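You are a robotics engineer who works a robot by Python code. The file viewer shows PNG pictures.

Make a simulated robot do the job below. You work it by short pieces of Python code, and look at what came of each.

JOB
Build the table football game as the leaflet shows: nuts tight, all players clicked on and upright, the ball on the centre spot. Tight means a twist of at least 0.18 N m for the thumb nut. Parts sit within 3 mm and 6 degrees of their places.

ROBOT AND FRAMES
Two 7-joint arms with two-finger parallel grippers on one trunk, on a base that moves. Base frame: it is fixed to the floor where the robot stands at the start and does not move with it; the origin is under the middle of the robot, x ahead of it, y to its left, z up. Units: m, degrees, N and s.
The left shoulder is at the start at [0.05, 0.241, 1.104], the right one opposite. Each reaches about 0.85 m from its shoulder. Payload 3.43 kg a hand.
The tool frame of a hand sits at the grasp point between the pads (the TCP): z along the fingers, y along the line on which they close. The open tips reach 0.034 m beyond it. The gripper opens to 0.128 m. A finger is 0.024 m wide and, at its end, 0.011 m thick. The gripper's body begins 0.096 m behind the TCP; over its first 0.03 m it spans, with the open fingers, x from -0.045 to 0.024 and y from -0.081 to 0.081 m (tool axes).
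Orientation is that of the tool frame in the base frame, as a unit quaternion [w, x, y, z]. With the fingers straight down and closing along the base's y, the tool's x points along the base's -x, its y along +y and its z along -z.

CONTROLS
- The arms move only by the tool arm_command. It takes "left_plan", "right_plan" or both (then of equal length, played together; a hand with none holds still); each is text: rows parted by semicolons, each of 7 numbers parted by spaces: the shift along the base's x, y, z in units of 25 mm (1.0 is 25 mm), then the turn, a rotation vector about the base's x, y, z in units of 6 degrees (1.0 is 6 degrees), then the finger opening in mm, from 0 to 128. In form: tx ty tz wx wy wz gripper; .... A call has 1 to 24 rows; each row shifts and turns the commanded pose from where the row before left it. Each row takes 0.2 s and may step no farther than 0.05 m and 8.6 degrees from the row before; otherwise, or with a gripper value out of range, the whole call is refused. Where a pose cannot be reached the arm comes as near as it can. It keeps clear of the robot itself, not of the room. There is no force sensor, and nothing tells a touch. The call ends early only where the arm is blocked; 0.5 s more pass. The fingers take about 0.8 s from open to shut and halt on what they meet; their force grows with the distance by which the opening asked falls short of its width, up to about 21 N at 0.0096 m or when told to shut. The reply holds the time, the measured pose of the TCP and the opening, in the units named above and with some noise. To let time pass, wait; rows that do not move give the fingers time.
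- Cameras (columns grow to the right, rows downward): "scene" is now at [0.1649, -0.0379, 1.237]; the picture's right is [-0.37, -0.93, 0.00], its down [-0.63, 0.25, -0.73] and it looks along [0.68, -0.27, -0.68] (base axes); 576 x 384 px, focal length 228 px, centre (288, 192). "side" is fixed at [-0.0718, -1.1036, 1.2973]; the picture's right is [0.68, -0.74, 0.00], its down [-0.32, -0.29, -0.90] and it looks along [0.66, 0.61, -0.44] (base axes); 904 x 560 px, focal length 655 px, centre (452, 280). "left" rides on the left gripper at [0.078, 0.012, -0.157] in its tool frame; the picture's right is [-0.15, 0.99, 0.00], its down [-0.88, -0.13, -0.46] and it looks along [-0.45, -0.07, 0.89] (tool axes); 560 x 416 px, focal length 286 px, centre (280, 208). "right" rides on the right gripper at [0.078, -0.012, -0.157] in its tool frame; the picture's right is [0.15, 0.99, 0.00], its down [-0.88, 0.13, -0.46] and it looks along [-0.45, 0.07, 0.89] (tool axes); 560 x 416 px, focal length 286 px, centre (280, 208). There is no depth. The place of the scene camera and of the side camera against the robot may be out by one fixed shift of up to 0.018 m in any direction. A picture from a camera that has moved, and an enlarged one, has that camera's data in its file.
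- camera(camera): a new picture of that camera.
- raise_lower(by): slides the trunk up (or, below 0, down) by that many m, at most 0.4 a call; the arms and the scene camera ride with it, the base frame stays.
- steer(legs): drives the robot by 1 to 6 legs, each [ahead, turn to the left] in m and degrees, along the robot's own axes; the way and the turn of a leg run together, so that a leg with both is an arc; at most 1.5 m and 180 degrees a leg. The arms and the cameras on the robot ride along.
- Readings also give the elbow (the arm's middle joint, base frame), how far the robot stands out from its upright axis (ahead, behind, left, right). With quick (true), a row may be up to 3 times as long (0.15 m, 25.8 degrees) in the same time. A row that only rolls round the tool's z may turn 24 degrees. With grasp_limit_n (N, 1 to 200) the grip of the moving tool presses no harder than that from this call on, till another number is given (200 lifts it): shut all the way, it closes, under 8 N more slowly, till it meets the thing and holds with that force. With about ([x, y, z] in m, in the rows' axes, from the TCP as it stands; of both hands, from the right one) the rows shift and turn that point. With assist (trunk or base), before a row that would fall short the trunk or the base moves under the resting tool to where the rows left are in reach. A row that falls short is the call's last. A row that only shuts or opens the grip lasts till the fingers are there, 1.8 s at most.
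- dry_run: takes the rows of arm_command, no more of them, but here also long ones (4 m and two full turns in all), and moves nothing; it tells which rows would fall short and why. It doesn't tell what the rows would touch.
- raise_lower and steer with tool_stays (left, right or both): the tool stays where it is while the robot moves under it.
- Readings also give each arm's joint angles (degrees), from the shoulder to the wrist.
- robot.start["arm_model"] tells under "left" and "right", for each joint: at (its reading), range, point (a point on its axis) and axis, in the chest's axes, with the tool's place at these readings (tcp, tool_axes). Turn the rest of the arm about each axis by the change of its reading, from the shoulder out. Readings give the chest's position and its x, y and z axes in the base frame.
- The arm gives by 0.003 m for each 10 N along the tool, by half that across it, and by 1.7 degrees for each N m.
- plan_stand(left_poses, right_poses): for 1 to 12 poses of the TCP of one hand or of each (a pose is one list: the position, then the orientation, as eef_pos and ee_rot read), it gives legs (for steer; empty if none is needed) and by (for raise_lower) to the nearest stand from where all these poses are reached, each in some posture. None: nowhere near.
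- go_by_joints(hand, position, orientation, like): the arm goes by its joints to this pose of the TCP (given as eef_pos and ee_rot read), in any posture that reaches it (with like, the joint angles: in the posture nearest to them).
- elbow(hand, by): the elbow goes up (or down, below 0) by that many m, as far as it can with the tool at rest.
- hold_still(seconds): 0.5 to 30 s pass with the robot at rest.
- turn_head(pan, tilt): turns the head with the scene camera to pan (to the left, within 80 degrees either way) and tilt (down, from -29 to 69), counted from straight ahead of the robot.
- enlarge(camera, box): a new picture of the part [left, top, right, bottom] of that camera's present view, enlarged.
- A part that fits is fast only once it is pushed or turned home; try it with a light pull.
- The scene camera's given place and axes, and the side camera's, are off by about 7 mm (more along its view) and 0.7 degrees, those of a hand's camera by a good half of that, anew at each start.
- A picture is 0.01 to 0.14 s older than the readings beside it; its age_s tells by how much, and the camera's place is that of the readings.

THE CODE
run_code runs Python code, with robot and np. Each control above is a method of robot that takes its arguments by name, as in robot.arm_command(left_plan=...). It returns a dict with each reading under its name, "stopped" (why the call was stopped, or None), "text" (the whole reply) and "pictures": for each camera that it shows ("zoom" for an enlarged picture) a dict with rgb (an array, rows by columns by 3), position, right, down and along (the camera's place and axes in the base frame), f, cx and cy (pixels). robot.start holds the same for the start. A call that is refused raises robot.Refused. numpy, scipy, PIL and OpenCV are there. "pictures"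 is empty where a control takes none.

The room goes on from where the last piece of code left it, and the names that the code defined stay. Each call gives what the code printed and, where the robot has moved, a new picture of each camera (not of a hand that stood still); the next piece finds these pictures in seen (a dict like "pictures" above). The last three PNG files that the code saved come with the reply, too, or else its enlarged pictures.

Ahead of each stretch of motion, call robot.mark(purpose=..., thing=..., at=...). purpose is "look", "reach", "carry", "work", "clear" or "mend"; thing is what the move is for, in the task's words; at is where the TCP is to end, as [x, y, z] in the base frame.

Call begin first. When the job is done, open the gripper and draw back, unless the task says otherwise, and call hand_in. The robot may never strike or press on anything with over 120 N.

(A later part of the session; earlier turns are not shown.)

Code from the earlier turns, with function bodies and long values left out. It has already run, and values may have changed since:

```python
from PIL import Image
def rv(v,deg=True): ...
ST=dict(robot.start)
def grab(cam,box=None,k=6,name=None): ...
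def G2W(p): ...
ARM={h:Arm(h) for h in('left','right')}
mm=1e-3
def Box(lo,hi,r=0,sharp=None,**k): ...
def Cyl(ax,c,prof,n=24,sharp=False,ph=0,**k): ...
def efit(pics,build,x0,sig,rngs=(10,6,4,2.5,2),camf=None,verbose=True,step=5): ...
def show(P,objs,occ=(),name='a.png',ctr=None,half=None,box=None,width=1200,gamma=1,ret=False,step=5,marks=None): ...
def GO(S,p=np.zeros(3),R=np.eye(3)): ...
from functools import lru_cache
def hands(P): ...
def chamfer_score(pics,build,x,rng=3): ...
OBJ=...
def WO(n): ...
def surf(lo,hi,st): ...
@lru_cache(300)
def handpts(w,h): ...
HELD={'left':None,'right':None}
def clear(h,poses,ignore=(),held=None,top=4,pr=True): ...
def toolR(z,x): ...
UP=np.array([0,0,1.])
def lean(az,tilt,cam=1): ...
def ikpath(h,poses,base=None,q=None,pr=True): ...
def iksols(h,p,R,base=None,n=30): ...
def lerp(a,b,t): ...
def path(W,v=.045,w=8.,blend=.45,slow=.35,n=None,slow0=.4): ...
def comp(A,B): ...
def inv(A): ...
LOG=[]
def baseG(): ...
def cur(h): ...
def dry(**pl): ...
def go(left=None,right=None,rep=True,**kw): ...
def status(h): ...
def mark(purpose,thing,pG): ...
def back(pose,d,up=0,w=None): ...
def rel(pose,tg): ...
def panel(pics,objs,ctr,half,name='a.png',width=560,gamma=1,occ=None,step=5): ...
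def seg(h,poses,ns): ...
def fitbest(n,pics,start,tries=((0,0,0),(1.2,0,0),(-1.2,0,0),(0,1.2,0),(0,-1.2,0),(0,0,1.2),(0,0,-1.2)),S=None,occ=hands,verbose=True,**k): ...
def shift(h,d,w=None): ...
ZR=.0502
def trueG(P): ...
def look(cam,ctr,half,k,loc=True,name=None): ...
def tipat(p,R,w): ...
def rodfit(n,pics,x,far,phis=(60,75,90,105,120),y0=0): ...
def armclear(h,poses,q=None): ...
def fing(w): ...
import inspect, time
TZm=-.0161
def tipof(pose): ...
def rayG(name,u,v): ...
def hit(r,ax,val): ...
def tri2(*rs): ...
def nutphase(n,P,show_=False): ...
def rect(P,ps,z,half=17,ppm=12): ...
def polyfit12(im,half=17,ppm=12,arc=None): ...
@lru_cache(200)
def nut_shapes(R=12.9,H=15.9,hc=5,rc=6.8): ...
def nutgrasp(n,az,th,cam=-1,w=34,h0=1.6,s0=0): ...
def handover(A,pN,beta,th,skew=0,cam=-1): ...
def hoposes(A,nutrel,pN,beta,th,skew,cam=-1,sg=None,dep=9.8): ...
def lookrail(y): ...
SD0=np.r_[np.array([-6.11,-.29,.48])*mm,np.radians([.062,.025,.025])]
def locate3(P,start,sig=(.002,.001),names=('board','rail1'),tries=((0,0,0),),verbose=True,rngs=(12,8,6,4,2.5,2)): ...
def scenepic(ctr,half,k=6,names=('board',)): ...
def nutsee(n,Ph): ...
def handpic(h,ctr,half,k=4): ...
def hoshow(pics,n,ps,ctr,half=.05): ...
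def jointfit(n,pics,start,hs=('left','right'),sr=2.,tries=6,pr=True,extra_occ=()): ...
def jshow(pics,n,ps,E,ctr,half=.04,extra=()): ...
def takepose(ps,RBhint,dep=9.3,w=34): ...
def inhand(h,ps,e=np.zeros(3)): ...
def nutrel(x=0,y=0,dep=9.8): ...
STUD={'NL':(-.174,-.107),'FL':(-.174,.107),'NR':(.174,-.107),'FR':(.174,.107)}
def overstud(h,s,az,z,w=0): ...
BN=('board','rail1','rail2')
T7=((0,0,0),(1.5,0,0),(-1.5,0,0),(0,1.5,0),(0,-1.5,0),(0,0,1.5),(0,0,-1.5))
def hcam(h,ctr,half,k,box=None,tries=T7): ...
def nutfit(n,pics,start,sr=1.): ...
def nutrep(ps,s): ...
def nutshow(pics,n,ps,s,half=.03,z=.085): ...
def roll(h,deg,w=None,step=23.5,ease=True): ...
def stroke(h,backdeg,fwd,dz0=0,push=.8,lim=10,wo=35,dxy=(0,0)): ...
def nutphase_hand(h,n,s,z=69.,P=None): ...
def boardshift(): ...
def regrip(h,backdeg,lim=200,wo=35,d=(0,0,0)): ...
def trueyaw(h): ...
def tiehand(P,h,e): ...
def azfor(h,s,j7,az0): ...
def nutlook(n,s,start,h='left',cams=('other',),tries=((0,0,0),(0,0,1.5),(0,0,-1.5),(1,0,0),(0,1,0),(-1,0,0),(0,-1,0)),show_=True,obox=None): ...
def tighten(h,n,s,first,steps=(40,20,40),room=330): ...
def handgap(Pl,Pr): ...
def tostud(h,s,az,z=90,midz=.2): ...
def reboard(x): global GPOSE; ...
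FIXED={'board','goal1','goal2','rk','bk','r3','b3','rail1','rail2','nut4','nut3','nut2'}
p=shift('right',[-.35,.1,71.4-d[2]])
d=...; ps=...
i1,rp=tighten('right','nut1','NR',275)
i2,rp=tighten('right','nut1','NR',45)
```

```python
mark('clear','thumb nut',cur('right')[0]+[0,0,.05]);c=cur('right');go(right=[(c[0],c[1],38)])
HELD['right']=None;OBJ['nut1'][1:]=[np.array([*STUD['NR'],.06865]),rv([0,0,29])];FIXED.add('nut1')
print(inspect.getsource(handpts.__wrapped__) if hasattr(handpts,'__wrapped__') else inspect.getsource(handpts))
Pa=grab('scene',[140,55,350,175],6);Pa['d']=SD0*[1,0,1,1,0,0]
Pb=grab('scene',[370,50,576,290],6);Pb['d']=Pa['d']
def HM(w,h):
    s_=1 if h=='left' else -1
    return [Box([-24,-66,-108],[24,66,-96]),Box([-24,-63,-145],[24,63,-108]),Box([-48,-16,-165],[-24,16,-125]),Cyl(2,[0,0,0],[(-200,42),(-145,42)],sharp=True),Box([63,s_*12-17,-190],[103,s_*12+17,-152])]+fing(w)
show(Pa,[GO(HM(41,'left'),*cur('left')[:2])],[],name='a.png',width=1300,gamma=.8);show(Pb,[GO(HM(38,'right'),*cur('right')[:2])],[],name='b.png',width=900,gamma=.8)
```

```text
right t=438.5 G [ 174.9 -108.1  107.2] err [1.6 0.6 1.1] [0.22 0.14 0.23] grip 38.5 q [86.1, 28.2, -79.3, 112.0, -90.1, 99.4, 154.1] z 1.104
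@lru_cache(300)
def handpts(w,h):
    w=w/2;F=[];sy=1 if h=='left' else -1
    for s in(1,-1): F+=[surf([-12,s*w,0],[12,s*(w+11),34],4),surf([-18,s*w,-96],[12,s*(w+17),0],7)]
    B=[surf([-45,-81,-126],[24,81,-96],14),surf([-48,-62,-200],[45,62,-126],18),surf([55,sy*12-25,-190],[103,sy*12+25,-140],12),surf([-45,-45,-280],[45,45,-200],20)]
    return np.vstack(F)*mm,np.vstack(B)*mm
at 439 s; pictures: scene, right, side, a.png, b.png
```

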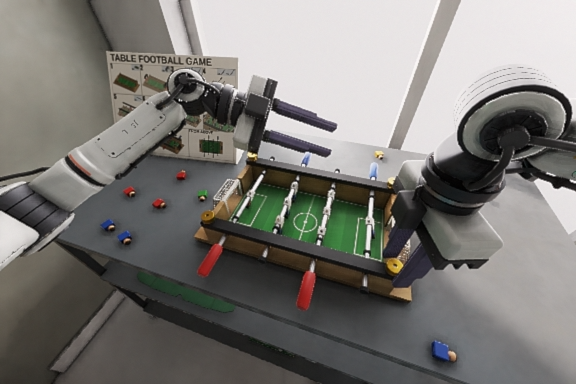

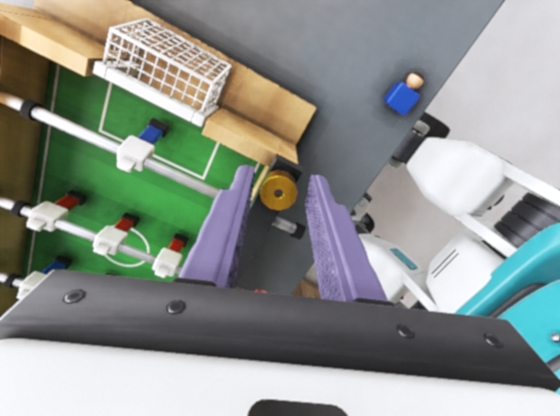

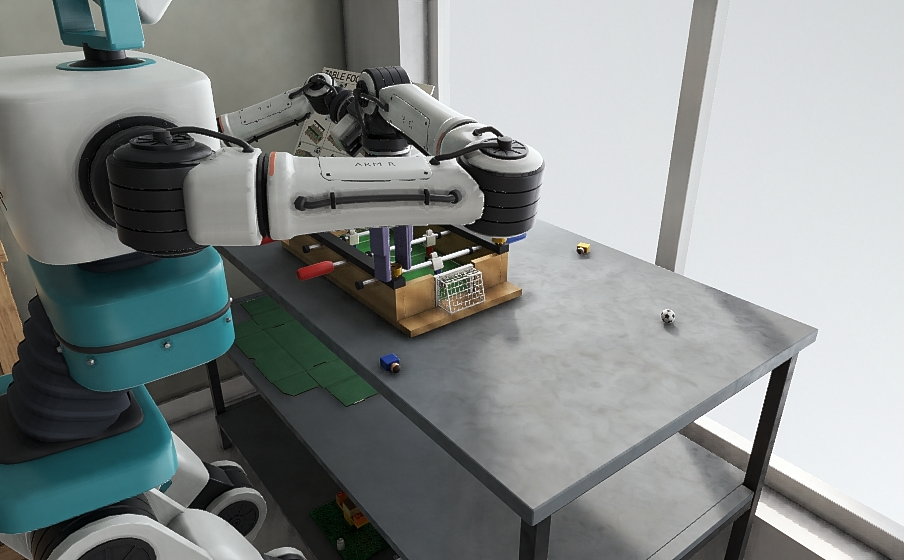

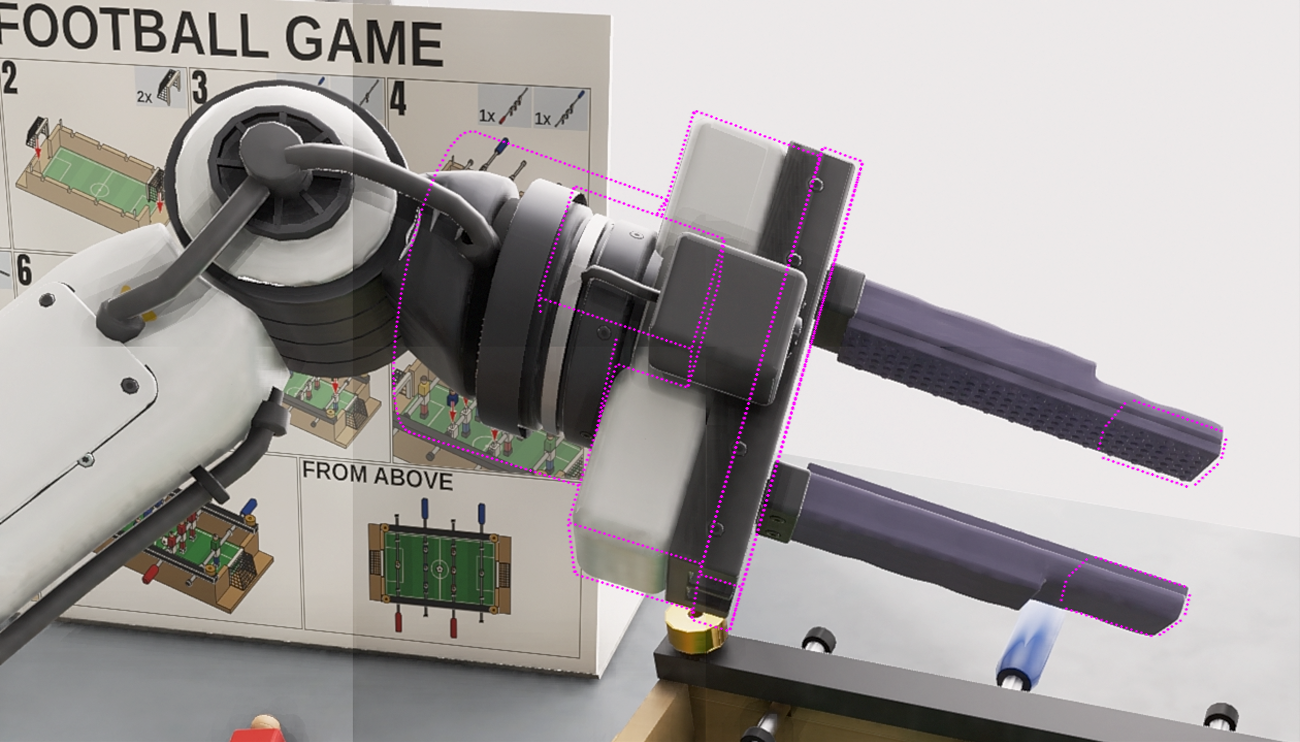

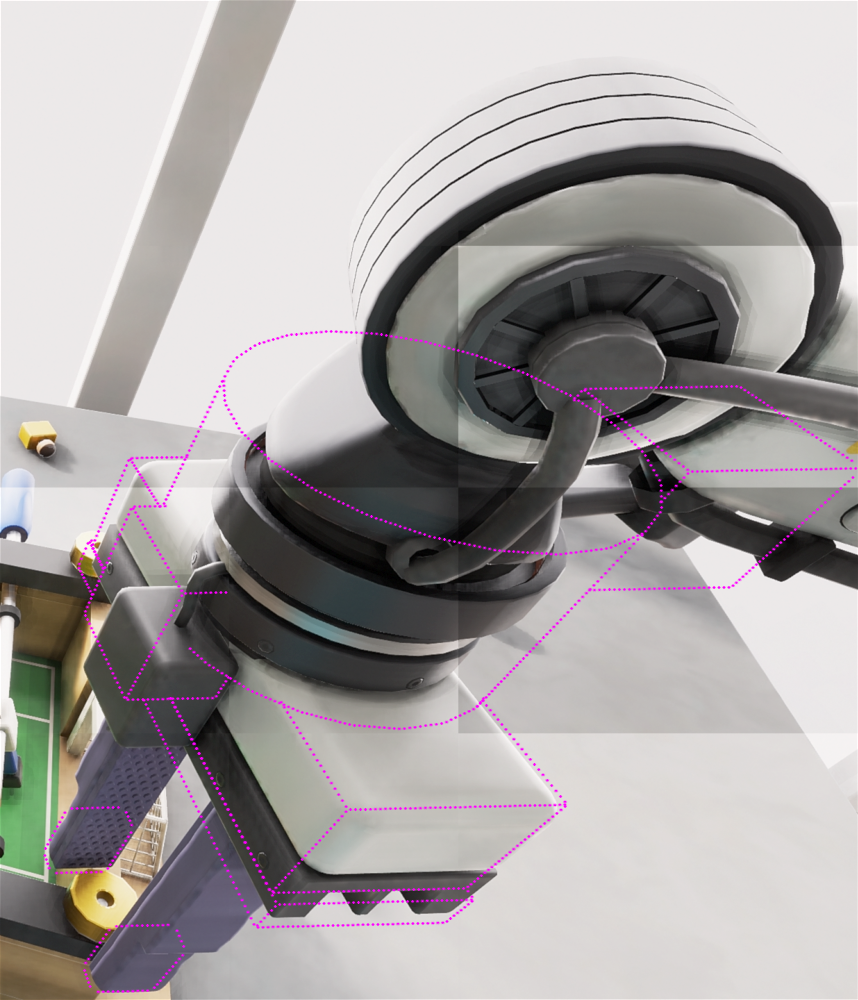

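```python
@lru_cache(300)
def handpts(w,h):
    w=w/2;F=[];sy=1 if h=='left' else -1
    for s in(1,-1): F+=[surf([-12,s*w,0],[12,s*(w+11),34],3),surf([-14,s*w,-45],[12,s*(w+17),4],5),surf([-18,s*w,-96],[12,s*(w+17),-45],7)]
    a=np.radians(np.arange(0,360,20));C=np.array([[r*np.cos(t),r*np.sin(t),z] for z,r in((-145,36),(-160,39),(-175,39),(-190,39),(-205,42),(-220,52),(-236,54),(-255,52)) for t in a])
    B=[surf([-24,-65,-144],[24,65,-96],8),surf([-47,-19,-142],[-22,19,-106],8),surf([60,sy*12-22,-195],[106,sy*12+22,-148],10),surf([35,-12,-185],[65,20*sy,-165],10),C]
    return np.vstack(F)*mm,np.vstack(B)*mm
PLN=['green','yellow','blueA','blueB','blueC','redA','redB','redC']
Ps3=scenepic([-.1,0.05,.0],(.5,.3),names=BN);Pd3=look('side',[0.1,.1,.0],(.42,.2),6);PR3=hcam('right',0,0,4,box=[0,0,560,280],tries=T7[:2])
print(OBJ['green'][2].round(2),[ (c.V.min(0)*1e3,c.V.max(0)*1e3) for c in OBJ['green'][0] if hasattr(c,'V')])
def headaz(n): z=OBJ[n][2][:,2];return np.degrees(np.arctan2(z[1],z[0]))
for n in PLN:
    ps=fitbest(n,[Ps3]+([Pd3] if n in('yellow','blueC') else []),OBJ[n][1:],flat=True,sr=2,step=3,verbose=False);print(n,[v.round(1) for v in rel(ps,OBJ[n][1:])],(ps[0]*1e3).round(1),'az %.1f'%headaz(n))
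Pl3=hcam('left',0,0,4,box=[0,0,300,260],tries=T7[:5])
for n,x,far,ph in(('rk',-135,0,74),('b3',-45,1,92),('r3',45,0,96),('bk',135,1,63)): rodfit(n,[Ps3,Pd3,PR3],x,far,phis=(ph-8,ph,ph+8))
Image.fromarray(np.zeros((8,8,3),np.uint8)).save('a.png')
```

```text
locate scene [-6.2  -0.19  0.6 ] [0.025 0.032 0.036] [2251, 2251, 2250]
 locate right [ 1.07 -1.42 -0.18] [ 0.108  0.178 -0.049] [1062, 1062]
[[-0.   -0.88  0.48]
 [ 0.   -0.48 -0.88]
 [ 1.   -0.    0.  ]] [(array([-5.4 , -9.15,  1.5 ]), array([ 5.4 ,  9.15, 18.  ])), (array([ 0.,  0., 27.]), array([ 0.,  0., 27.]))]
green [array([ 0.1, -0.4, -0.1]), array([-0. , -0. , -0.2])] [-294.8   21.    -9.1] az -61.5
yellow [array([-0.3,  0.3, -0.1]), array([-0. , -0. ,  0.1])] [154.3 356.8  -9.3] az -67.1
blueA [array([ 1.2, -0.1,  1.2]), array([-0. ,  0. , -1.1])] [-457.5 -142.6   -7.9] az -16.2
blueB [array([ 1.2, -0.5,  1.2]), array([ 0. , -0. , -0.2])] [-391.3 -156.    -7.8] az -28.1
blueC [array([-1.6,  0.8, -1.1]), array([-0., -0.,  0.])] [ 258.  -178.3  -10.2] az -4.6
redA [array([-0. , -0.2,  0. ]), array([-0. , -0. ,  0.2])] [-389.    50.9   -9.1] az 111.8
redB [array([-1.5,  0.4, -1.1]), array([-0. , -0. ,  0.5])] [-392.5  -49.7  -10.2] az -6.5
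redC [array([-0.4, -0.2,  0. ]), array([-0. , -0. ,  0.1])] [-498.3  -35.1   -9.1] az -19.6
 locate left [-2.74  1.44  3.28] [ 0.135 -0.108  0.207] [509, 512, 529, 532, 523]
 rod rk dx,y,dz,phi [-0.48 -0.2  -0.03 72.49] [(437, 72), (420, 75), (404, 68)]
 rod b3 dx,y,dz,phi [-0.11  0.31 -0.26 92.48] [(579, 92), (578, 92), (536, 91)]
 rod r3 dx,y,dz,phi [-0.24  0.13 -0.27 87.99] [(1133, 88), (1083, 92), (910, 98)]
 rod bk dx,y,dz,phi [ 0.47  0.4  -0.22 69.1 ] [(935, 69), (917, 68), (857, 60)]
at 439 s; pictures: a.png
```

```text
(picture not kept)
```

```python
def plgrasp(n,th,cam=-1,w=30,h0=1.4,zA=None,daz=0,pose=None):
    t=np.radians(th);zA=zA or min(17.,(9.3+5.4*np.cos(t))/np.sin(t)-5.4);p,R=pose or OBJ[n][1:]
    az=np.degrees(np.arctan2(R[1,2],R[0,2]));Rh=lean(az+daz,th,cam);c=(p+R[:,2]*zA*mm)*[1,1,0]+[0,0,TZm+h0*mm]
    return (c-Rh@np.array([cam*.012,0,.034]),Rh,w)
def seat(rod,y,side,up=False):
    """player pose on the rod's peg; side=+1: the face that lay up looks to +X"""
    p,R=OBJ[rod][1:];z=UP if up else R[:,2];Rp=toolR(z,[side,0,0]);return (np.array([p[0],p[1]+y*mm,p[2]])+z*.0054,Rp)
def placehand(g,n,tg,w=21): return comp(tg,comp(inv(OBJ[n][1:]),g[:2]))+(w,)
b0=baseG();print(b0)
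for th_ in(55,60,65):
    for daz in(0,6):
        g=plgrasp('yellow',th_,daz=daz);print('yellow',th_,daz,end='');clear('right',[g],ignore=('yellow',),top=4)
        print('    j4',[(zt,[int(s[3]) for s in iksols('right',g[0],g[1],(*b0,zt),n=5)][:1]) for zt in(1.1,1.05,1.0,.95)])
for th_ in(40,45,50):
    g=plgrasp('green',th_);print('green',th_,end='');clear('left',[g],ignore=('green','table'),top=4)
    for up in(False,True):
        hp=placehand(g,'green',seat('bk',0,-1,up));print('    place up',up,end='');clear('left',[hp],ignore=('green',),top=4)
```

```text
(np.float64(96.8498306162516), np.float64(-493.5400200984095), np.float64(89.89994566861691))
yellow 55 0 clear right ['fing-table 1@0', 'body-bk 8@0', 'body-nut2 33@0', 'body-rail1 37@0']
    j4 [(1.1, []), (1.05, [13]), (1.0, [25]), (0.95, [28])]
yellow 55 6 clear right ['fing-table 1@0', 'body-bk 18@0', 'body-nut2 45@0', 'body-rail1 45@0']
    j4 [(1.1, []), (1.05, []), (1.0, [12]), (0.95, [18])]
yellow 60 0 clear right ['fing-table 1@0', 'body-bk 5@0', 'body-nut2 21@0', 'body-rail1 28@0']
    j4 [(1.1, []), (1.05, [27]), (1.0, [35]), (0.95, [38])]
yellow 60 6 clear right ['fing-table 1@0', 'body-bk 18@0', 'body-nut2 38@0', 'body-rail1 39@0']
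    j4 [(1.1, []), (1.05, [16]), (1.0, [28]), (0.95, [32])]
yellow 65 0 clear right ['fing-table 1@0', 'body-bk 5@0', 'body-nut2 15@0', 'body-rail1 18@0']
    j4 [(1.1, [13]), (1.05, [32]), (1.0, [40]), (0.95, [44])]
yellow 65 6 clear right ['fing-table 1@0', 'body-bk 18@0', 'body-table 29@0', 'body-rail1 34@0']
    j4 [(1.1, []), (1.05, [25]), (1.0, [34]), (0.95, [39])]
green 40 clear left ['fing-goal1 12@0', 'body-nut4 17@0', 'fing-board 18@0', 'body-rail2 19@0']
    place up False clear left ['fing-bk 1@0', 'fing-r3 9@0', 'body-b3 10@0', 'body-rk 10@0']
    place up True clear left ['fing-bk 1@0', 'fing-r3 31@0', 'body-b3 32@0', 'fing-board 37@0']
green 45 clear left ['fing-goal1 7@0', 'body-rail2 13@0', 'body-board 14@0', 'body-nut4 14@0']
    place up False clear left ['fing-bk 1@0', 'body-rk 3@0', 'fing-r3 13@0', 'body-b3 14@0']
    place up True clear left ['fing-bk 1@0', 'fing-r3 33@0', 'fing-board 37@0', 'fing-goal2 41@0']
green 50 clear left ['fing-goal1 3@0', 'body-board 5@0', 'body-nut4 6@0', 'body-rail2 8@0']
    place up False clear left ['fing-bk 1@0', 'body-rk 12@0', 'fing-r3 17@0', 'body-b3 20@0']
    place up True clear left ['fing-bk 2@0', 'fing-r3 36@0', 'fing-board 37@0', 'fing-goal2 41@0']
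at 439 s; pictures: none, as the robot has not moved
```

```python
import inspect
print(status('left'));print(status('right'))
from PIL import Image
Image.new('RGB',(8,8)).save('t.png')
```

```text
 left t=438.5 G [ -3.6  54.1 200. ] err [-1.4 -0.1  1.7] [-0.12  0.11 -0.05] grip 41.2 q [52.2, 44.3, -40.1, 91.6, -64.7, 59.0, 91.1] z 1.104
None
 right t=438.5 G [ 174.9 -108.1  107.2] err [1.6 0.6 1.1] [0.22 0.14 0.23] grip 38.5 q [86.1, 28.2, -79.3, 112.0, -90.1, 99.4, 154.1] z 1.104
None
at 439 s; pictures: t.png
```

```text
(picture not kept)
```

```python
for n,(S,p,R) in OBJ.items(): print(n,(p*1e3).round(1),R[:,2].round(2))
print(FIXED,BN,PLN)
Image.fromarray(robot.camera(camera='scene')['pictures']['scene']['rgb']).save('a.png')
Image.fromarray(robot.camera(camera='side')['pictures']['side']['rgb']).save('b.png')
```

```text
board [0. 0. 0.] [0. 0. 1.]
table [ 0.1 -0.1  0. ] [0. 0. 1.]
leaflet [ 0.1 -0.1  0. ] [0. 0. 1.]
room [ 0.1 -0.1  0. ] [0. 0. 1.]
ball [433.1 237.8  -5.7] [-0. -0.  1.]
redA [-389.    51.1   -9.2] [-0.37  0.93 -0.  ]
redB [-391.1  -50.1   -9.1] [ 0.99 -0.11  0.  ]
redC [-497.9  -34.9   -9.1] [ 0.94 -0.34  0.  ]
blueA [-458.6 -142.5   -9.1] [ 0.96 -0.28  0.  ]
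blueB [-392.5 -155.5   -9. ] [ 0.88 -0.47  0.  ]
green [-294.9   21.3   -9.1] [ 0.48 -0.88  0.  ]
blueC [ 259.6 -179.1   -9.1] [ 1.   -0.08  0.  ]
yellow [154.5 356.6  -9.2] [ 0.39 -0.92  0.  ]
rk [-135.5   -0.2   50.2] [ 0.3  -0.    0.95]
bk [135.5   0.4  50. ] [-0.36  0.    0.93]
r3 [44.8  0.1 49.9] [ 0.04 -0.    1.  ]
b3 [-45.1   0.3  49.9] [0.04 0.   1.  ]
nut1 [ 174.  -107.    68.6] [0. 0. 1.]
nut2 [174.  107.   68.6] [0. 0. 1.]
nut3 [-174.   107.    68.6] [0. 0. 1.]
nut4 [-174.  -107.    68.6] [0. 0. 1.]
rail1 [ -0.5 107.   55. ] [0. 0. 1.]
rail2 [   0.4 -107.    55. ] [0. 0. 1.]
goal1 [-186.3   -0.4    0.1] [-0. -0.  1.]
goal2 [185.4   0.    0.1] [0. 0. 1.]
{'rk', 'r3', 'goal1', 'nut1', 'b3', 'nut3', 'goal2', 'nut2', 'board', 'bk', 'rail1', 'rail2', 'nut4'} ('board', 'rail1', 'rail2') ['green', 'yellow', 'blueA', 'blueB', 'blueC', 'redA', 'redB', 'redC']
at 439 s; pictures: a.png, b.png
```

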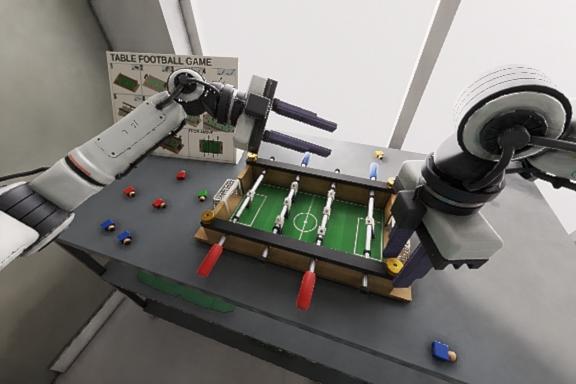

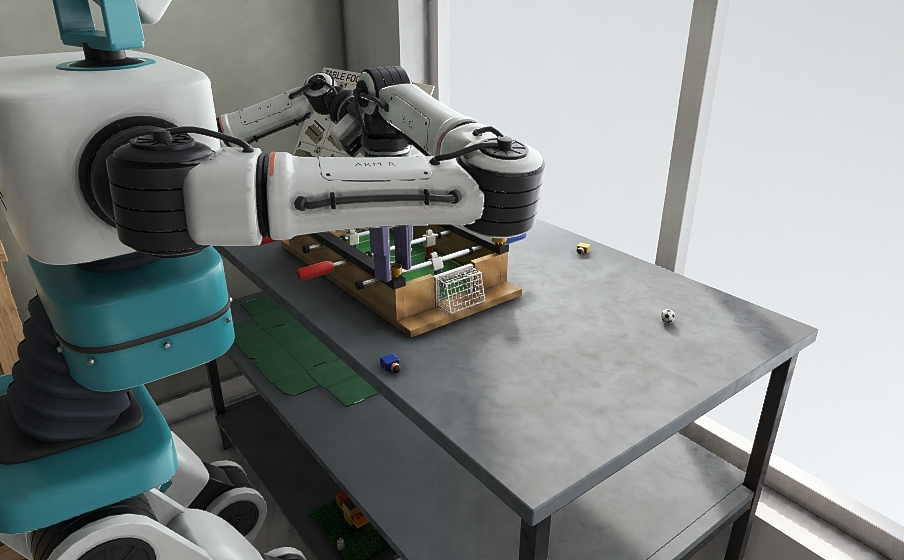

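```python
Image.new('RGB',(8,8)).save('t.png')
```

```text
at 439 s; pictures: t.png
```

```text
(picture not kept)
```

```python
print([k for k in ST.keys()])
key=[k for k in ST if 'stand' in k or 'out' in k];print(key)
seenz=set()
for l in LOG:
    z=round(l['chest position'][2],2)
    if z not in seenz: seenz.add(z);print(z,[l[k] for k in key],l['t'])
print([ST[k] for k in key])
print(np.degrees(ARM['left'].lim).round(0).tolist());print(np.degrees(ARM['right'].lim).round(0).tolist())
g=plgrasp('green',45)
for side in(-1,1):
    tg=seat('bk',0,side);ph=placehand(g,'green',tg)
    print('side',side,(ph[0]*1e3).round(0),ph[1][:,2].round(2),ph[1][:,0].round(2));clear('left',[ph],ignore=('green',))
    for s in iksols('left',ph[0],ph[1]): print('   ',s)
print('pick');
for s in iksols('left',g[0],g[1]): print('   ',s)
Image.new('RGB',(8,8)).save('t.png')
```

```text
['stopped', 'text', 't', 'left_eef_pos', 'left_ee_rot', 'left_grip_width', 'left_joint angles', 'left_elbow', 'right_eef_pos', 'right_ee_rot', 'right_grip_width', 'right_joint angles', 'right_elbow', "right joints allow a turn about the tool's z of", 'trunk travel left (down, up)', 'robot x, y, heading', 'stands out', 'chest position', 'chest axes', 'head pan, tilt', 'pictures']
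["right joints allow a turn about the tool's z of", 'stands out']
Traceback (most recent call last):
  File "code192", line 6, in <module>
    if z not in seenz: seenz.add(z);print(z,[l[k] for k in key],l['t'])
                                             ~^^^
KeyError: "right joints allow a turn about the tool's z of"
at 439 s; pictures: none, as the robot has not moved
```

```python
seenz=set()
for l in LOG:
    z=round(l['chest position'][2],2)
    if z not in seenz: seenz.add(z);print(z,l.get('stands out'),l['t'],l.get('trunk travel left (down, up)'))
print(ST['stands out'])
print(np.degrees(ARM['left'].lim).round(0).tolist());print(np.degrees(ARM['right'].lim).round(0).tolist())
g=plgrasp('green',45)
for side in(-1,1):
    tg=seat('bk',0,side);ph=placehand(g,'green',tg)
    print('side',side,(ph[0]*1e3).round(0),ph[1][:,2].round(2),ph[1][:,0].round(2));clear('left',[ph],ignore=('green',))
    for s in iksols('left',ph[0],ph[1]): print('   ',s)
print('pick');
for s in iksols('left',g[0],g[1]): print('   ',s)
Image.new('RGB',(8,8)).save('t.png')
```

```text
1.1 [0.477, 0.28, 0.405, 0.509] 0.0 [-0.275, 0.126]
1.11 [0.712, 0.28, 0.61, 0.622] 40.9 [-0.275, 0.126]
1.13 [0.593, 0.28, 0.573, 0.535] 216.6 [-0.287, 0.114]
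1.12 [0.593, 0.28, 0.574, 0.535] 230.6 [-0.296, 0.105]
1.09 [0.67, 0.28, 0.529, 0.316] 348.9 [-0.272, 0.129]
[0.593, 0.28, 0.523, 0.431]
[[-66.0, 170.0], [-23.0, 147.0], [-147.0, 147.0], [2.0, 144.0], [-164.0, 164.0], [-115.0, 115.0], [-172.0, 172.0]]
[[-66.0, 170.0], [-23.0, 147.0], [-147.0, 147.0], [2.0, 144.0], [-164.0, 164.0], [-115.0, 115.0], [-172.0, 172.0]]
side -1 [98.  0. 72.] [ 0.91 -0.   -0.41] [-0.41  0.   -0.91]
 clear left ['fing-bk 1@0', 'body-rk 3@0', 'fing-r3 13@0', 'body-b3 14@0']
    [  95.   35. -124.   88.    7.   35.   71.]
    [ 106.   25. -144.   88. -142.  -40. -131.]
    [ 37.  22. -31.  88.  93. -73. -59.]
    [  30.  -11.    8.   88.   56. -107.  -68.]
    [ 79.  40. -99.  88. 153. -38. -85.]
    [  81.   39. -102.   88.  -23.   37.   91.]
side 1 [148.   0.  91.] [-0.41  0.   -0.91] [ 0.91 -0.   -0.41]
 clear left ['fing-bk 1@0', 'fing-board 23@0', 'fing-goal2 27@0']
pick
    [ -55.  134.   17.  124. -150.   58.  132.]
    [ 103.   65. -132.  124. -152.   70.  109.]
    [ 11. -13.  20. 124. 161.  83.  -2.]
    [ 29.  65. -46. 124.  20. -82. -99.]
    [   5.   26.   -3.  124.    0.  -90. -142.]
    [-55. 134.  17. 124.  30. -58. -49.]
    [  27.   64.  -43.  124. -161.   83.   79.]
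    [ 101.   66. -129.  124.   28.  -70.  -72.]
at 439 s; pictures: t.png
```

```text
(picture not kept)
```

```python
for th in(45,50,55,60):
    for daz in(0,-6,-12):
        g=plgrasp('green',th,daz=daz);print(th,daz,end='');clear('left',[g],ignore=('green','table'),top=3)
    g=plgrasp('green',th);ph=placehand(g,'green',seat('bk',0,-1));print('  place',end='');clear('left',[ph],ignore=('green',),top=4)
    print([s for s in iksols('left',g[0],g[1]) if s[4]<-100 and s[1]<100])
Image.new('RGB',(8,8)).save('t.png')
```

```text
45 0 clear left ['fing-goal1 7@0', 'body-rail2 13@0', 'body-board 14@0']
45 -6 clear left ['fing-goal1 9@0', 'body-nut4 13@0', 'body-board 14@0']
45 -12 clear left ['body-nut4 10@0', 'body-board 14@0', 'body-rail2 15@0']
  place clear left ['fing-bk 1@0', 'body-rk 3@0', 'fing-r3 13@0', 'body-b3 14@0']
[array([ 103.,   65., -132.,  124., -152.,   70.,  109.]), array([  27.,   64.,  -43.,  124., -161.,   83.,   79.])]
50 0 clear left ['fing-goal1 3@0', 'body-board 5@0', 'body-nut4 6@0']
50 -6 clear left ['body-nut4 3@0', 'body-board 5@0', 'body-rail2 9@0']
50 -12 clear left ['body-nut4 2@0', 'body-board 7@0', 'body-rail2 8@0']
  place clear left ['fing-bk 1@0', 'body-rk 12@0', 'fing-r3 17@0', 'body-b3 20@0']
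[array([  90.,   67., -121.,  125., -161.,   75.,  109.])]
55 0 clear left ['body-board -4@0', 'body-nut4 -4@0', 'fing-goal1 2@0']
55 -6 clear left ['body-nut4 -4@0', 'body-board -3@0', 'body-rail2 1@0']
55 -12 clear left ['body-rail2 -0@0', 'body-nut4 -0@0', 'body-board 3@0']
  place clear left ['fing-bk 1@0', 'fing-r3 20@0', 'body-b3 25@0', 'body-rk 27@0']
[]
60 0 clear left ['body-board -6@0', 'body-rail2 -5@0', 'body-nut4 -2@0']
60 -6 clear left ['body-board -6@0', 'body-rail2 -5@0', 'body-nut4 -3@0']
60 -12 clear left ['body-rail2 -2@0', 'body-board -1@0', 'body-nut4 -0@0']
  place clear left ['fing-bk 1@0', 'fing-r3 24@0', 'body-b3 30@0', 'body-rk 39@0']
[]
at 439 s; pictures: t.png
```

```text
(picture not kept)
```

```python
g=plgrasp('green',42,w=32,h0=2.);hov=back(g,.03,.025)
cl=cur('left');mid=lerp(cl,hov,.6);mid=(mid[0]+np.array([-.02,0,.05]),mid[1],32)
PL=path([cl,mid,back(g,.05,.07),hov])
cr=cur('right');Rr=lean(90,0,1);pe=tipat([.1365,0.0004,ZR+.0085],Rr,30)
PR=path([cr,shift('right',[0,0,48]),(pe[0]+UP*.055,Rr,30),pe],blend=.35,n=len(PL))
if len(PR)>len(PL): PL=path([cl,mid,back(g,.05,.07),hov],n=len(PR))
print(len(PL),len(PR));ikpath('left',PL);ikpath('right',PR);clear('left',PL);clear('right',PR);armclear('left',PL);handgap(PL,PR);dry(left=PL,right=PR)
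clear('left',[g],ignore=('green',))
Q,E=ikpath('left',PL+[g]);print(np.degrees(Q[::3]).round(0))
Image.new('RGB',(8,8)).save('t.png')
```

```text
16 16
 ik left maxerr 0.1@15 end [  66.   73.  -78.  130. -144.   84.   89.] min j4 93 j7 85..91 j6 61..89
 ik right maxerr 0.0@0 end [ 99.  15. -98.  81. -81.  85.  65.] min j4 81 j7 65..155 j6 85..99
 clear left ['fing-goal1 23@15', 'body-nut4 29@15', 'fing-board 33@15', 'fing-green 35@15']
 clear right ['fing-bk 5@15', 'fing-nut1 7@0', 'fing-board 19@0', 'fing-goal2 19@15']
 arm clear (np.float64(0.12237296252171871), 'table', 0)
 hand gap [146 175 186 194 204 216 228 228 227 226 227 229 233 239 242 243]
 dry: every row is in reach
 clear left ['fing-table 2@0', 'fing-goal1 10@0', 'body-nut4 16@0', 'fing-board 18@0']
 ik left maxerr 0.1@15 end [  61.   71.  -81.  123. -151.   77.   90.] min j4 93 j7 85..91 j6 61..89
[[  55.   47.  -42.   93.  -66.   61.   91.]
 [  65.   56.  -49.   98.  -75.   70.   90.]
 [  73.   63.  -56.  106.  -87.   78.   87.]
 [  77.   69.  -63.  118. -104.   84.   85.]
 [  76.   73.  -71.  131. -127.   89.   86.]
 [  66.   73.  -78.  130. -144.   84.   89.]]
at 439 s; pictures: scene, side, t.png
```

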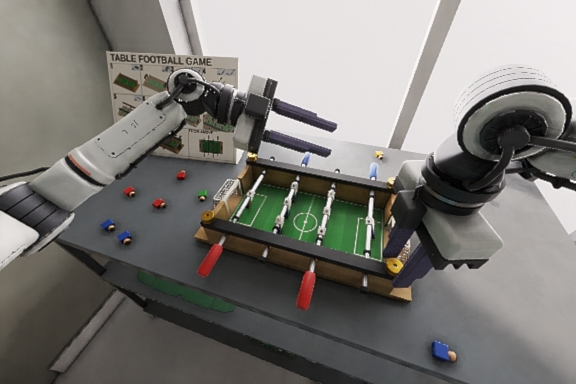

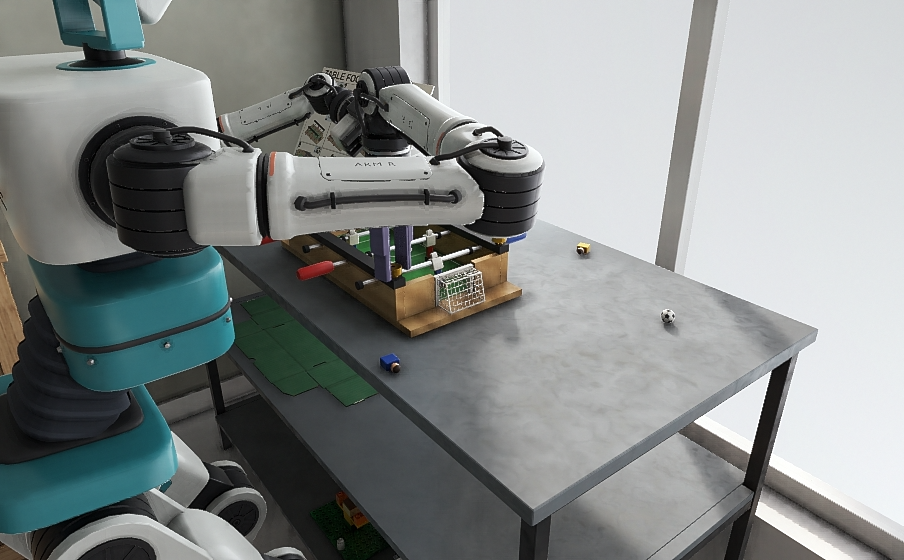

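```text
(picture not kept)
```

```python
mark('reach','green keeper (left hand); peg of the blue keeper rod (right hand)',hov[0])
go(left=PL,right=PR)
Ph=handpic('left',OBJ['green'][1]+OBJ['green'][2][:,2]*.015,.04,4)
ps=fitbest('green',[Ph],OBJ['green'][1:],tries=((0,0,0),(2,0,0),(-2,0,0),(0,2,0),(0,-2,0)),flat=True,sr=4,sp=.003)
print((ps[0]*1e3).round(1),(OBJ['green'][1]*1e3).round(1),np.degrees(np.arctan2(ps[1][1,2],ps[1][0,2])),headaz('green'))
panel([Ph],[GO(OBJ['green'][0],*ps)],ps[0]+ps[1][:,2]*.015,.035,width=800,gamma=.8)
```

```text
left t=442.2 G [-273.4  -22.1   64.5] err [-1.6 -0.9 -2. ] [ 0.07 -0.04  0.  ] grip 32.6 q [53.3, 71.8, -66.2, 129.2, -147.7, 84.5, 86.9] z 1.115
 right t=442.2 G [137.9   2.3  94.7] err [1.4 1.9 2. ] [0.1  0.12 0.19] grip 30.6 q [87.8, 15.5, -84.4, 81.1, -92.9, 94.5, 65.2] z 1.115
 scores [70, 62, 59, 44, 31] spread [0.  1.9 0.9 2.7 4.4]
[-294.9   22.9   -9. ] [-294.9   21.3   -9.1] -59.20268868250098 -61.469242468192554
at 442 s; pictures: scene, right, left, side, a.png
```

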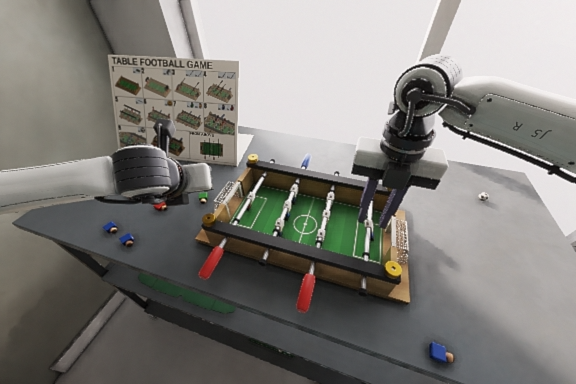

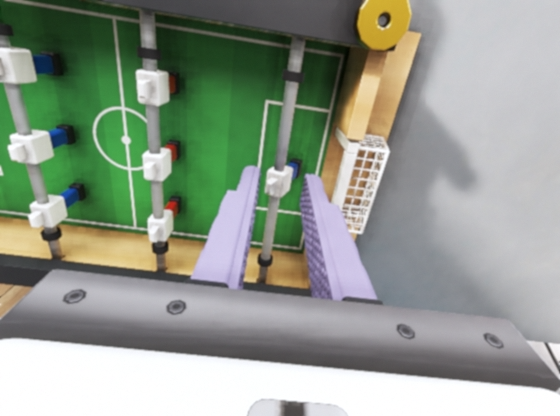

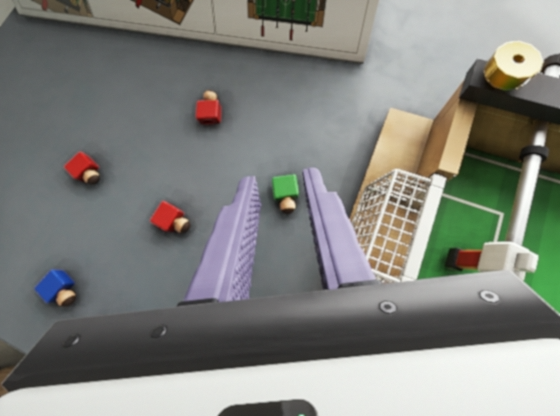

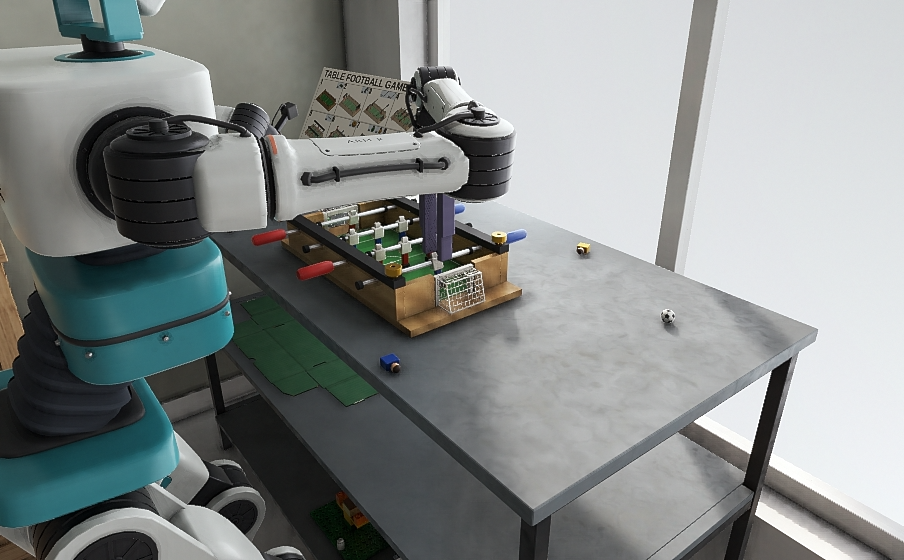

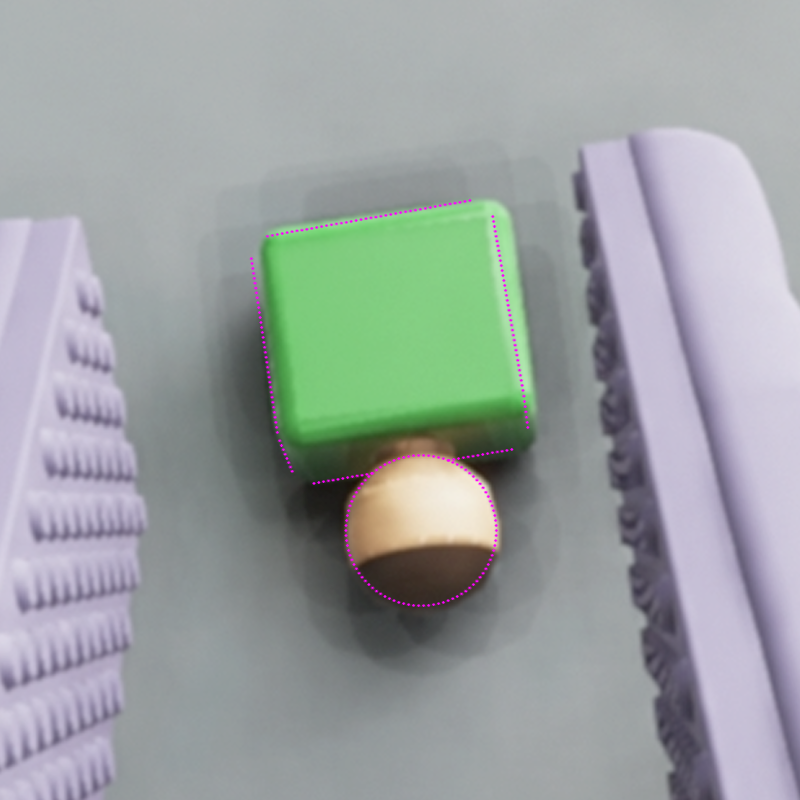

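```python
def plfit(n,pics,start,flat=True,N=14,sp=1.5,sr=3.,occ=hands,pr=True):
    S=OBJ[n][0];rs=np.random.RandomState(2);O={id(P):[WO('board')]+occ(P) for P in pics};out=[];c0=start[0]+start[1][:,2]*.013
    def pose(x): R=rv(x[3:])@start[1];return c0+x[:3]*mm-R[:,2]*.013,R
    b=lambda x,P:([GO(S,*pose(x))],O[id(P)])
    sg=np.r_[[3.]*3,[6. if flat else sr]*3];s0=np.r_[[sp]*3,[sr]*3]
    if flat: sg[[2,3,4]]=[.4,.02,.02];s0[[2,3,4]]=0
    for t in range(N):
        x=efit(pics,b,rs.randn(6)*s0*(t>0)*(1 if flat else .6),sg,rngs=(14,10,6,4,3,2),step=4,verbose=False);out.append((chamfer_score(pics,b,x),x))
    out.sort(key=lambda t:-t[0])
    if pr:
        for s,x in out[:4]: print('  ',round(s),x.round(1))
    return pose(out[0][1])
ps=plfit('green',[Ph],OBJ['green'][1:])
print((ps[0]*1e3).round(1),np.degrees(np.arctan2(ps[1][1,2],ps[1][0,2])))
panel([Ph],[GO(OBJ['green'][0],*ps)],ps[0]+ps[1][:,2]*.015,.035,width=800,gamma=.8)
Pr=hcam('right',0,0,3,box=[0,0,560,280],tries=T7[:3]);t=trueG(Pr);print('right true-cmd',((t[0]-cur('right')[0])*1e3).round(1))
rodfit('bk',[Pr],135,1,phis=(60,70,80))
show(Pr,[WO('bk')],hands(Pr),name='b.png',ctr=G2W([.135,0,.05]),half=.05,width=800)
```

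```text
68 [ 1.2  2.4  0.1  0.  -0.  -1.5]
   66 [ 0.5  2.   0.1 -0.  -0.   1.4]
   61 [ 0.7  2.2  0.1 -0.   0.   0.4]
   61 [ 0.7  2.2  0.1 -0.   0.   0.6]
[-293.4   23.9   -9. ] -63.0102786024545
 locate right [ 2.16 -0.2  -0.13] [-0.033  0.198  0.08 ] [1030, 1031, 1028]
right true-cmd [1.8 2.7 2.5]
 rod bk dx,y,dz,phi [ 0.42  0.43 -0.07 69.32] [(310, 69), (279, 64), (239, 75)]
at 442 s; pictures: a.png, b.png
```

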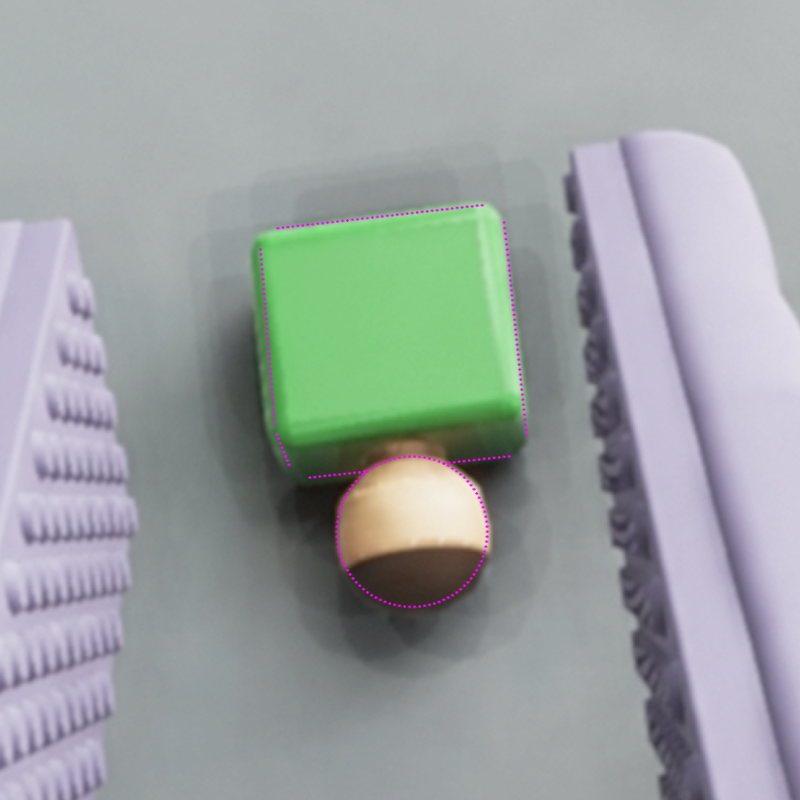

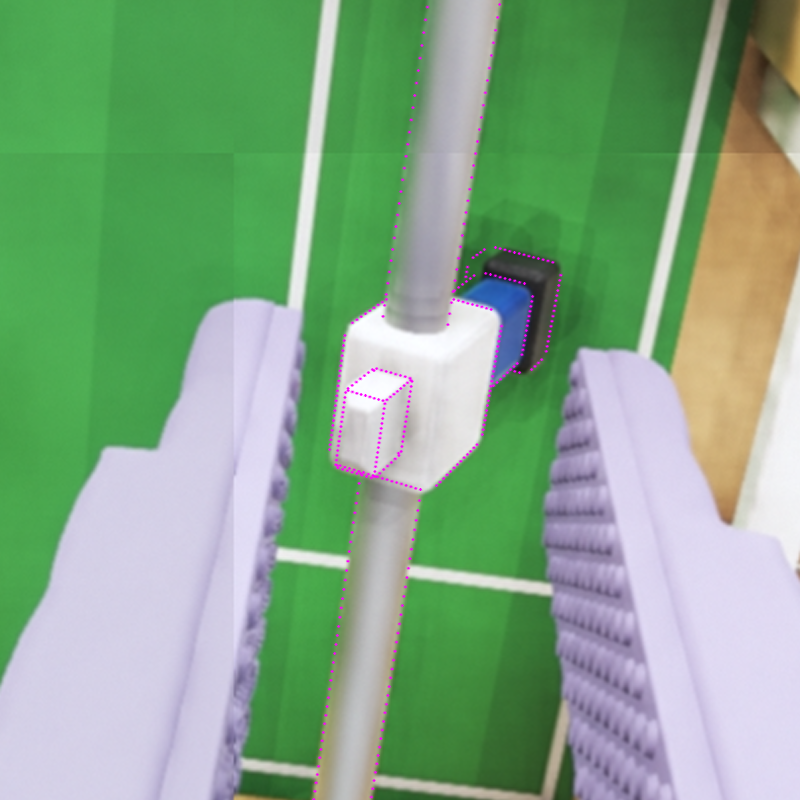

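```python
OBJ['green'][1:]=[np.array([-.2938,.0237,-.0091]),OBJ['green'][2]]
g=plgrasp('green',42,w=30,h0=2.2)
PL=path([cur('left'),back(g,.008,.012),g],n=7)
a=shift('right',[-1.8,-2,-2.5],24);PR=seg('right',[a,(a[0],a[1],7),(a[0],a[1],7)],[2,4,len(PL)-6 if len(PL)>6 else 1])
clear('left',PL);print(len(PL))
mark('reach','green keeper (left hand); turn the peg of the blue keeper rod upright (right hand)',g[0])
go(left=PL,right=PR)
Ph=handpic('left',OBJ['green'][1]+OBJ['green'][2][:,2]*.015,.04,5)
ps=plfit('green',[Ph],OBJ['green'][1:],N=8)
print((ps[0]*1e3).round(1),np.degrees(np.arctan2(ps[1][1,2],ps[1][0,2])))
panel([Ph],[GO(OBJ['green'][0],*ps)],ps[0]+ps[1][:,2]*.015,.035,width=800,gamma=.8)
Pr=hcam('right',0,0,3,box=[0,0,560,280],tries=T7[:3]);t=trueG(Pr);print('right true-cmd',((t[0]-cur('right')[0])*1e3).round(1))
rodfit('bk',[Pr],135,1,phis=(75,85,92))
show(Pr,[WO('bk')],hands(Pr),name='b.png',ctr=G2W([.135,0,.05]),half=.05,width=800)
```

```text
clear left ['fing-table 2@6', 'fing-green 4@4', 'fing-goal1 11@6', 'body-nut4 14@5']
7
 left t=443.9 G [-280.6   -0.2   19.8] err [-0.4  1.   0.4] [ 0.07 -0.04  0.  ] grip 30.7 q [48.9, 68.5, -66.9, 121.8, -152.6, 79.0, 86.5] z 1.109
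 right t=443.9 G [136.5   1.6  92. ] err [1.8 3.2 1.8] [0.21 0.25 0.19] grip 7.3 q [87.9, 15.4, -83.9, 81.4, -92.9, 94.9, 65.6] z 1.109
   141 [-0.4 -2.   0.2 -0.   0.   0.2]
   141 [-0.4 -2.   0.2 -0.   0.   0.2]
   141 [-0.4 -2.   0.2 -0.   0.   0.2]
   141 [-0.4 -2.   0.2 -0.   0.   0.2]
[-294.2   21.7   -8.9] -61.2823278466681
 locate right [3.09 0.73 0.4 ] [-0.079  0.167  0.035] [1058, 1059, 1057]
right true-cmd [1.7 3.1 2.6]
 rod bk dx,y,dz,phi [ 0.1   0.17  0.02 94.45] [(169, 94), (159, 86), (158, 66)]
at 444 s; pictures: scene, right, left, side, a.png, b.png
```

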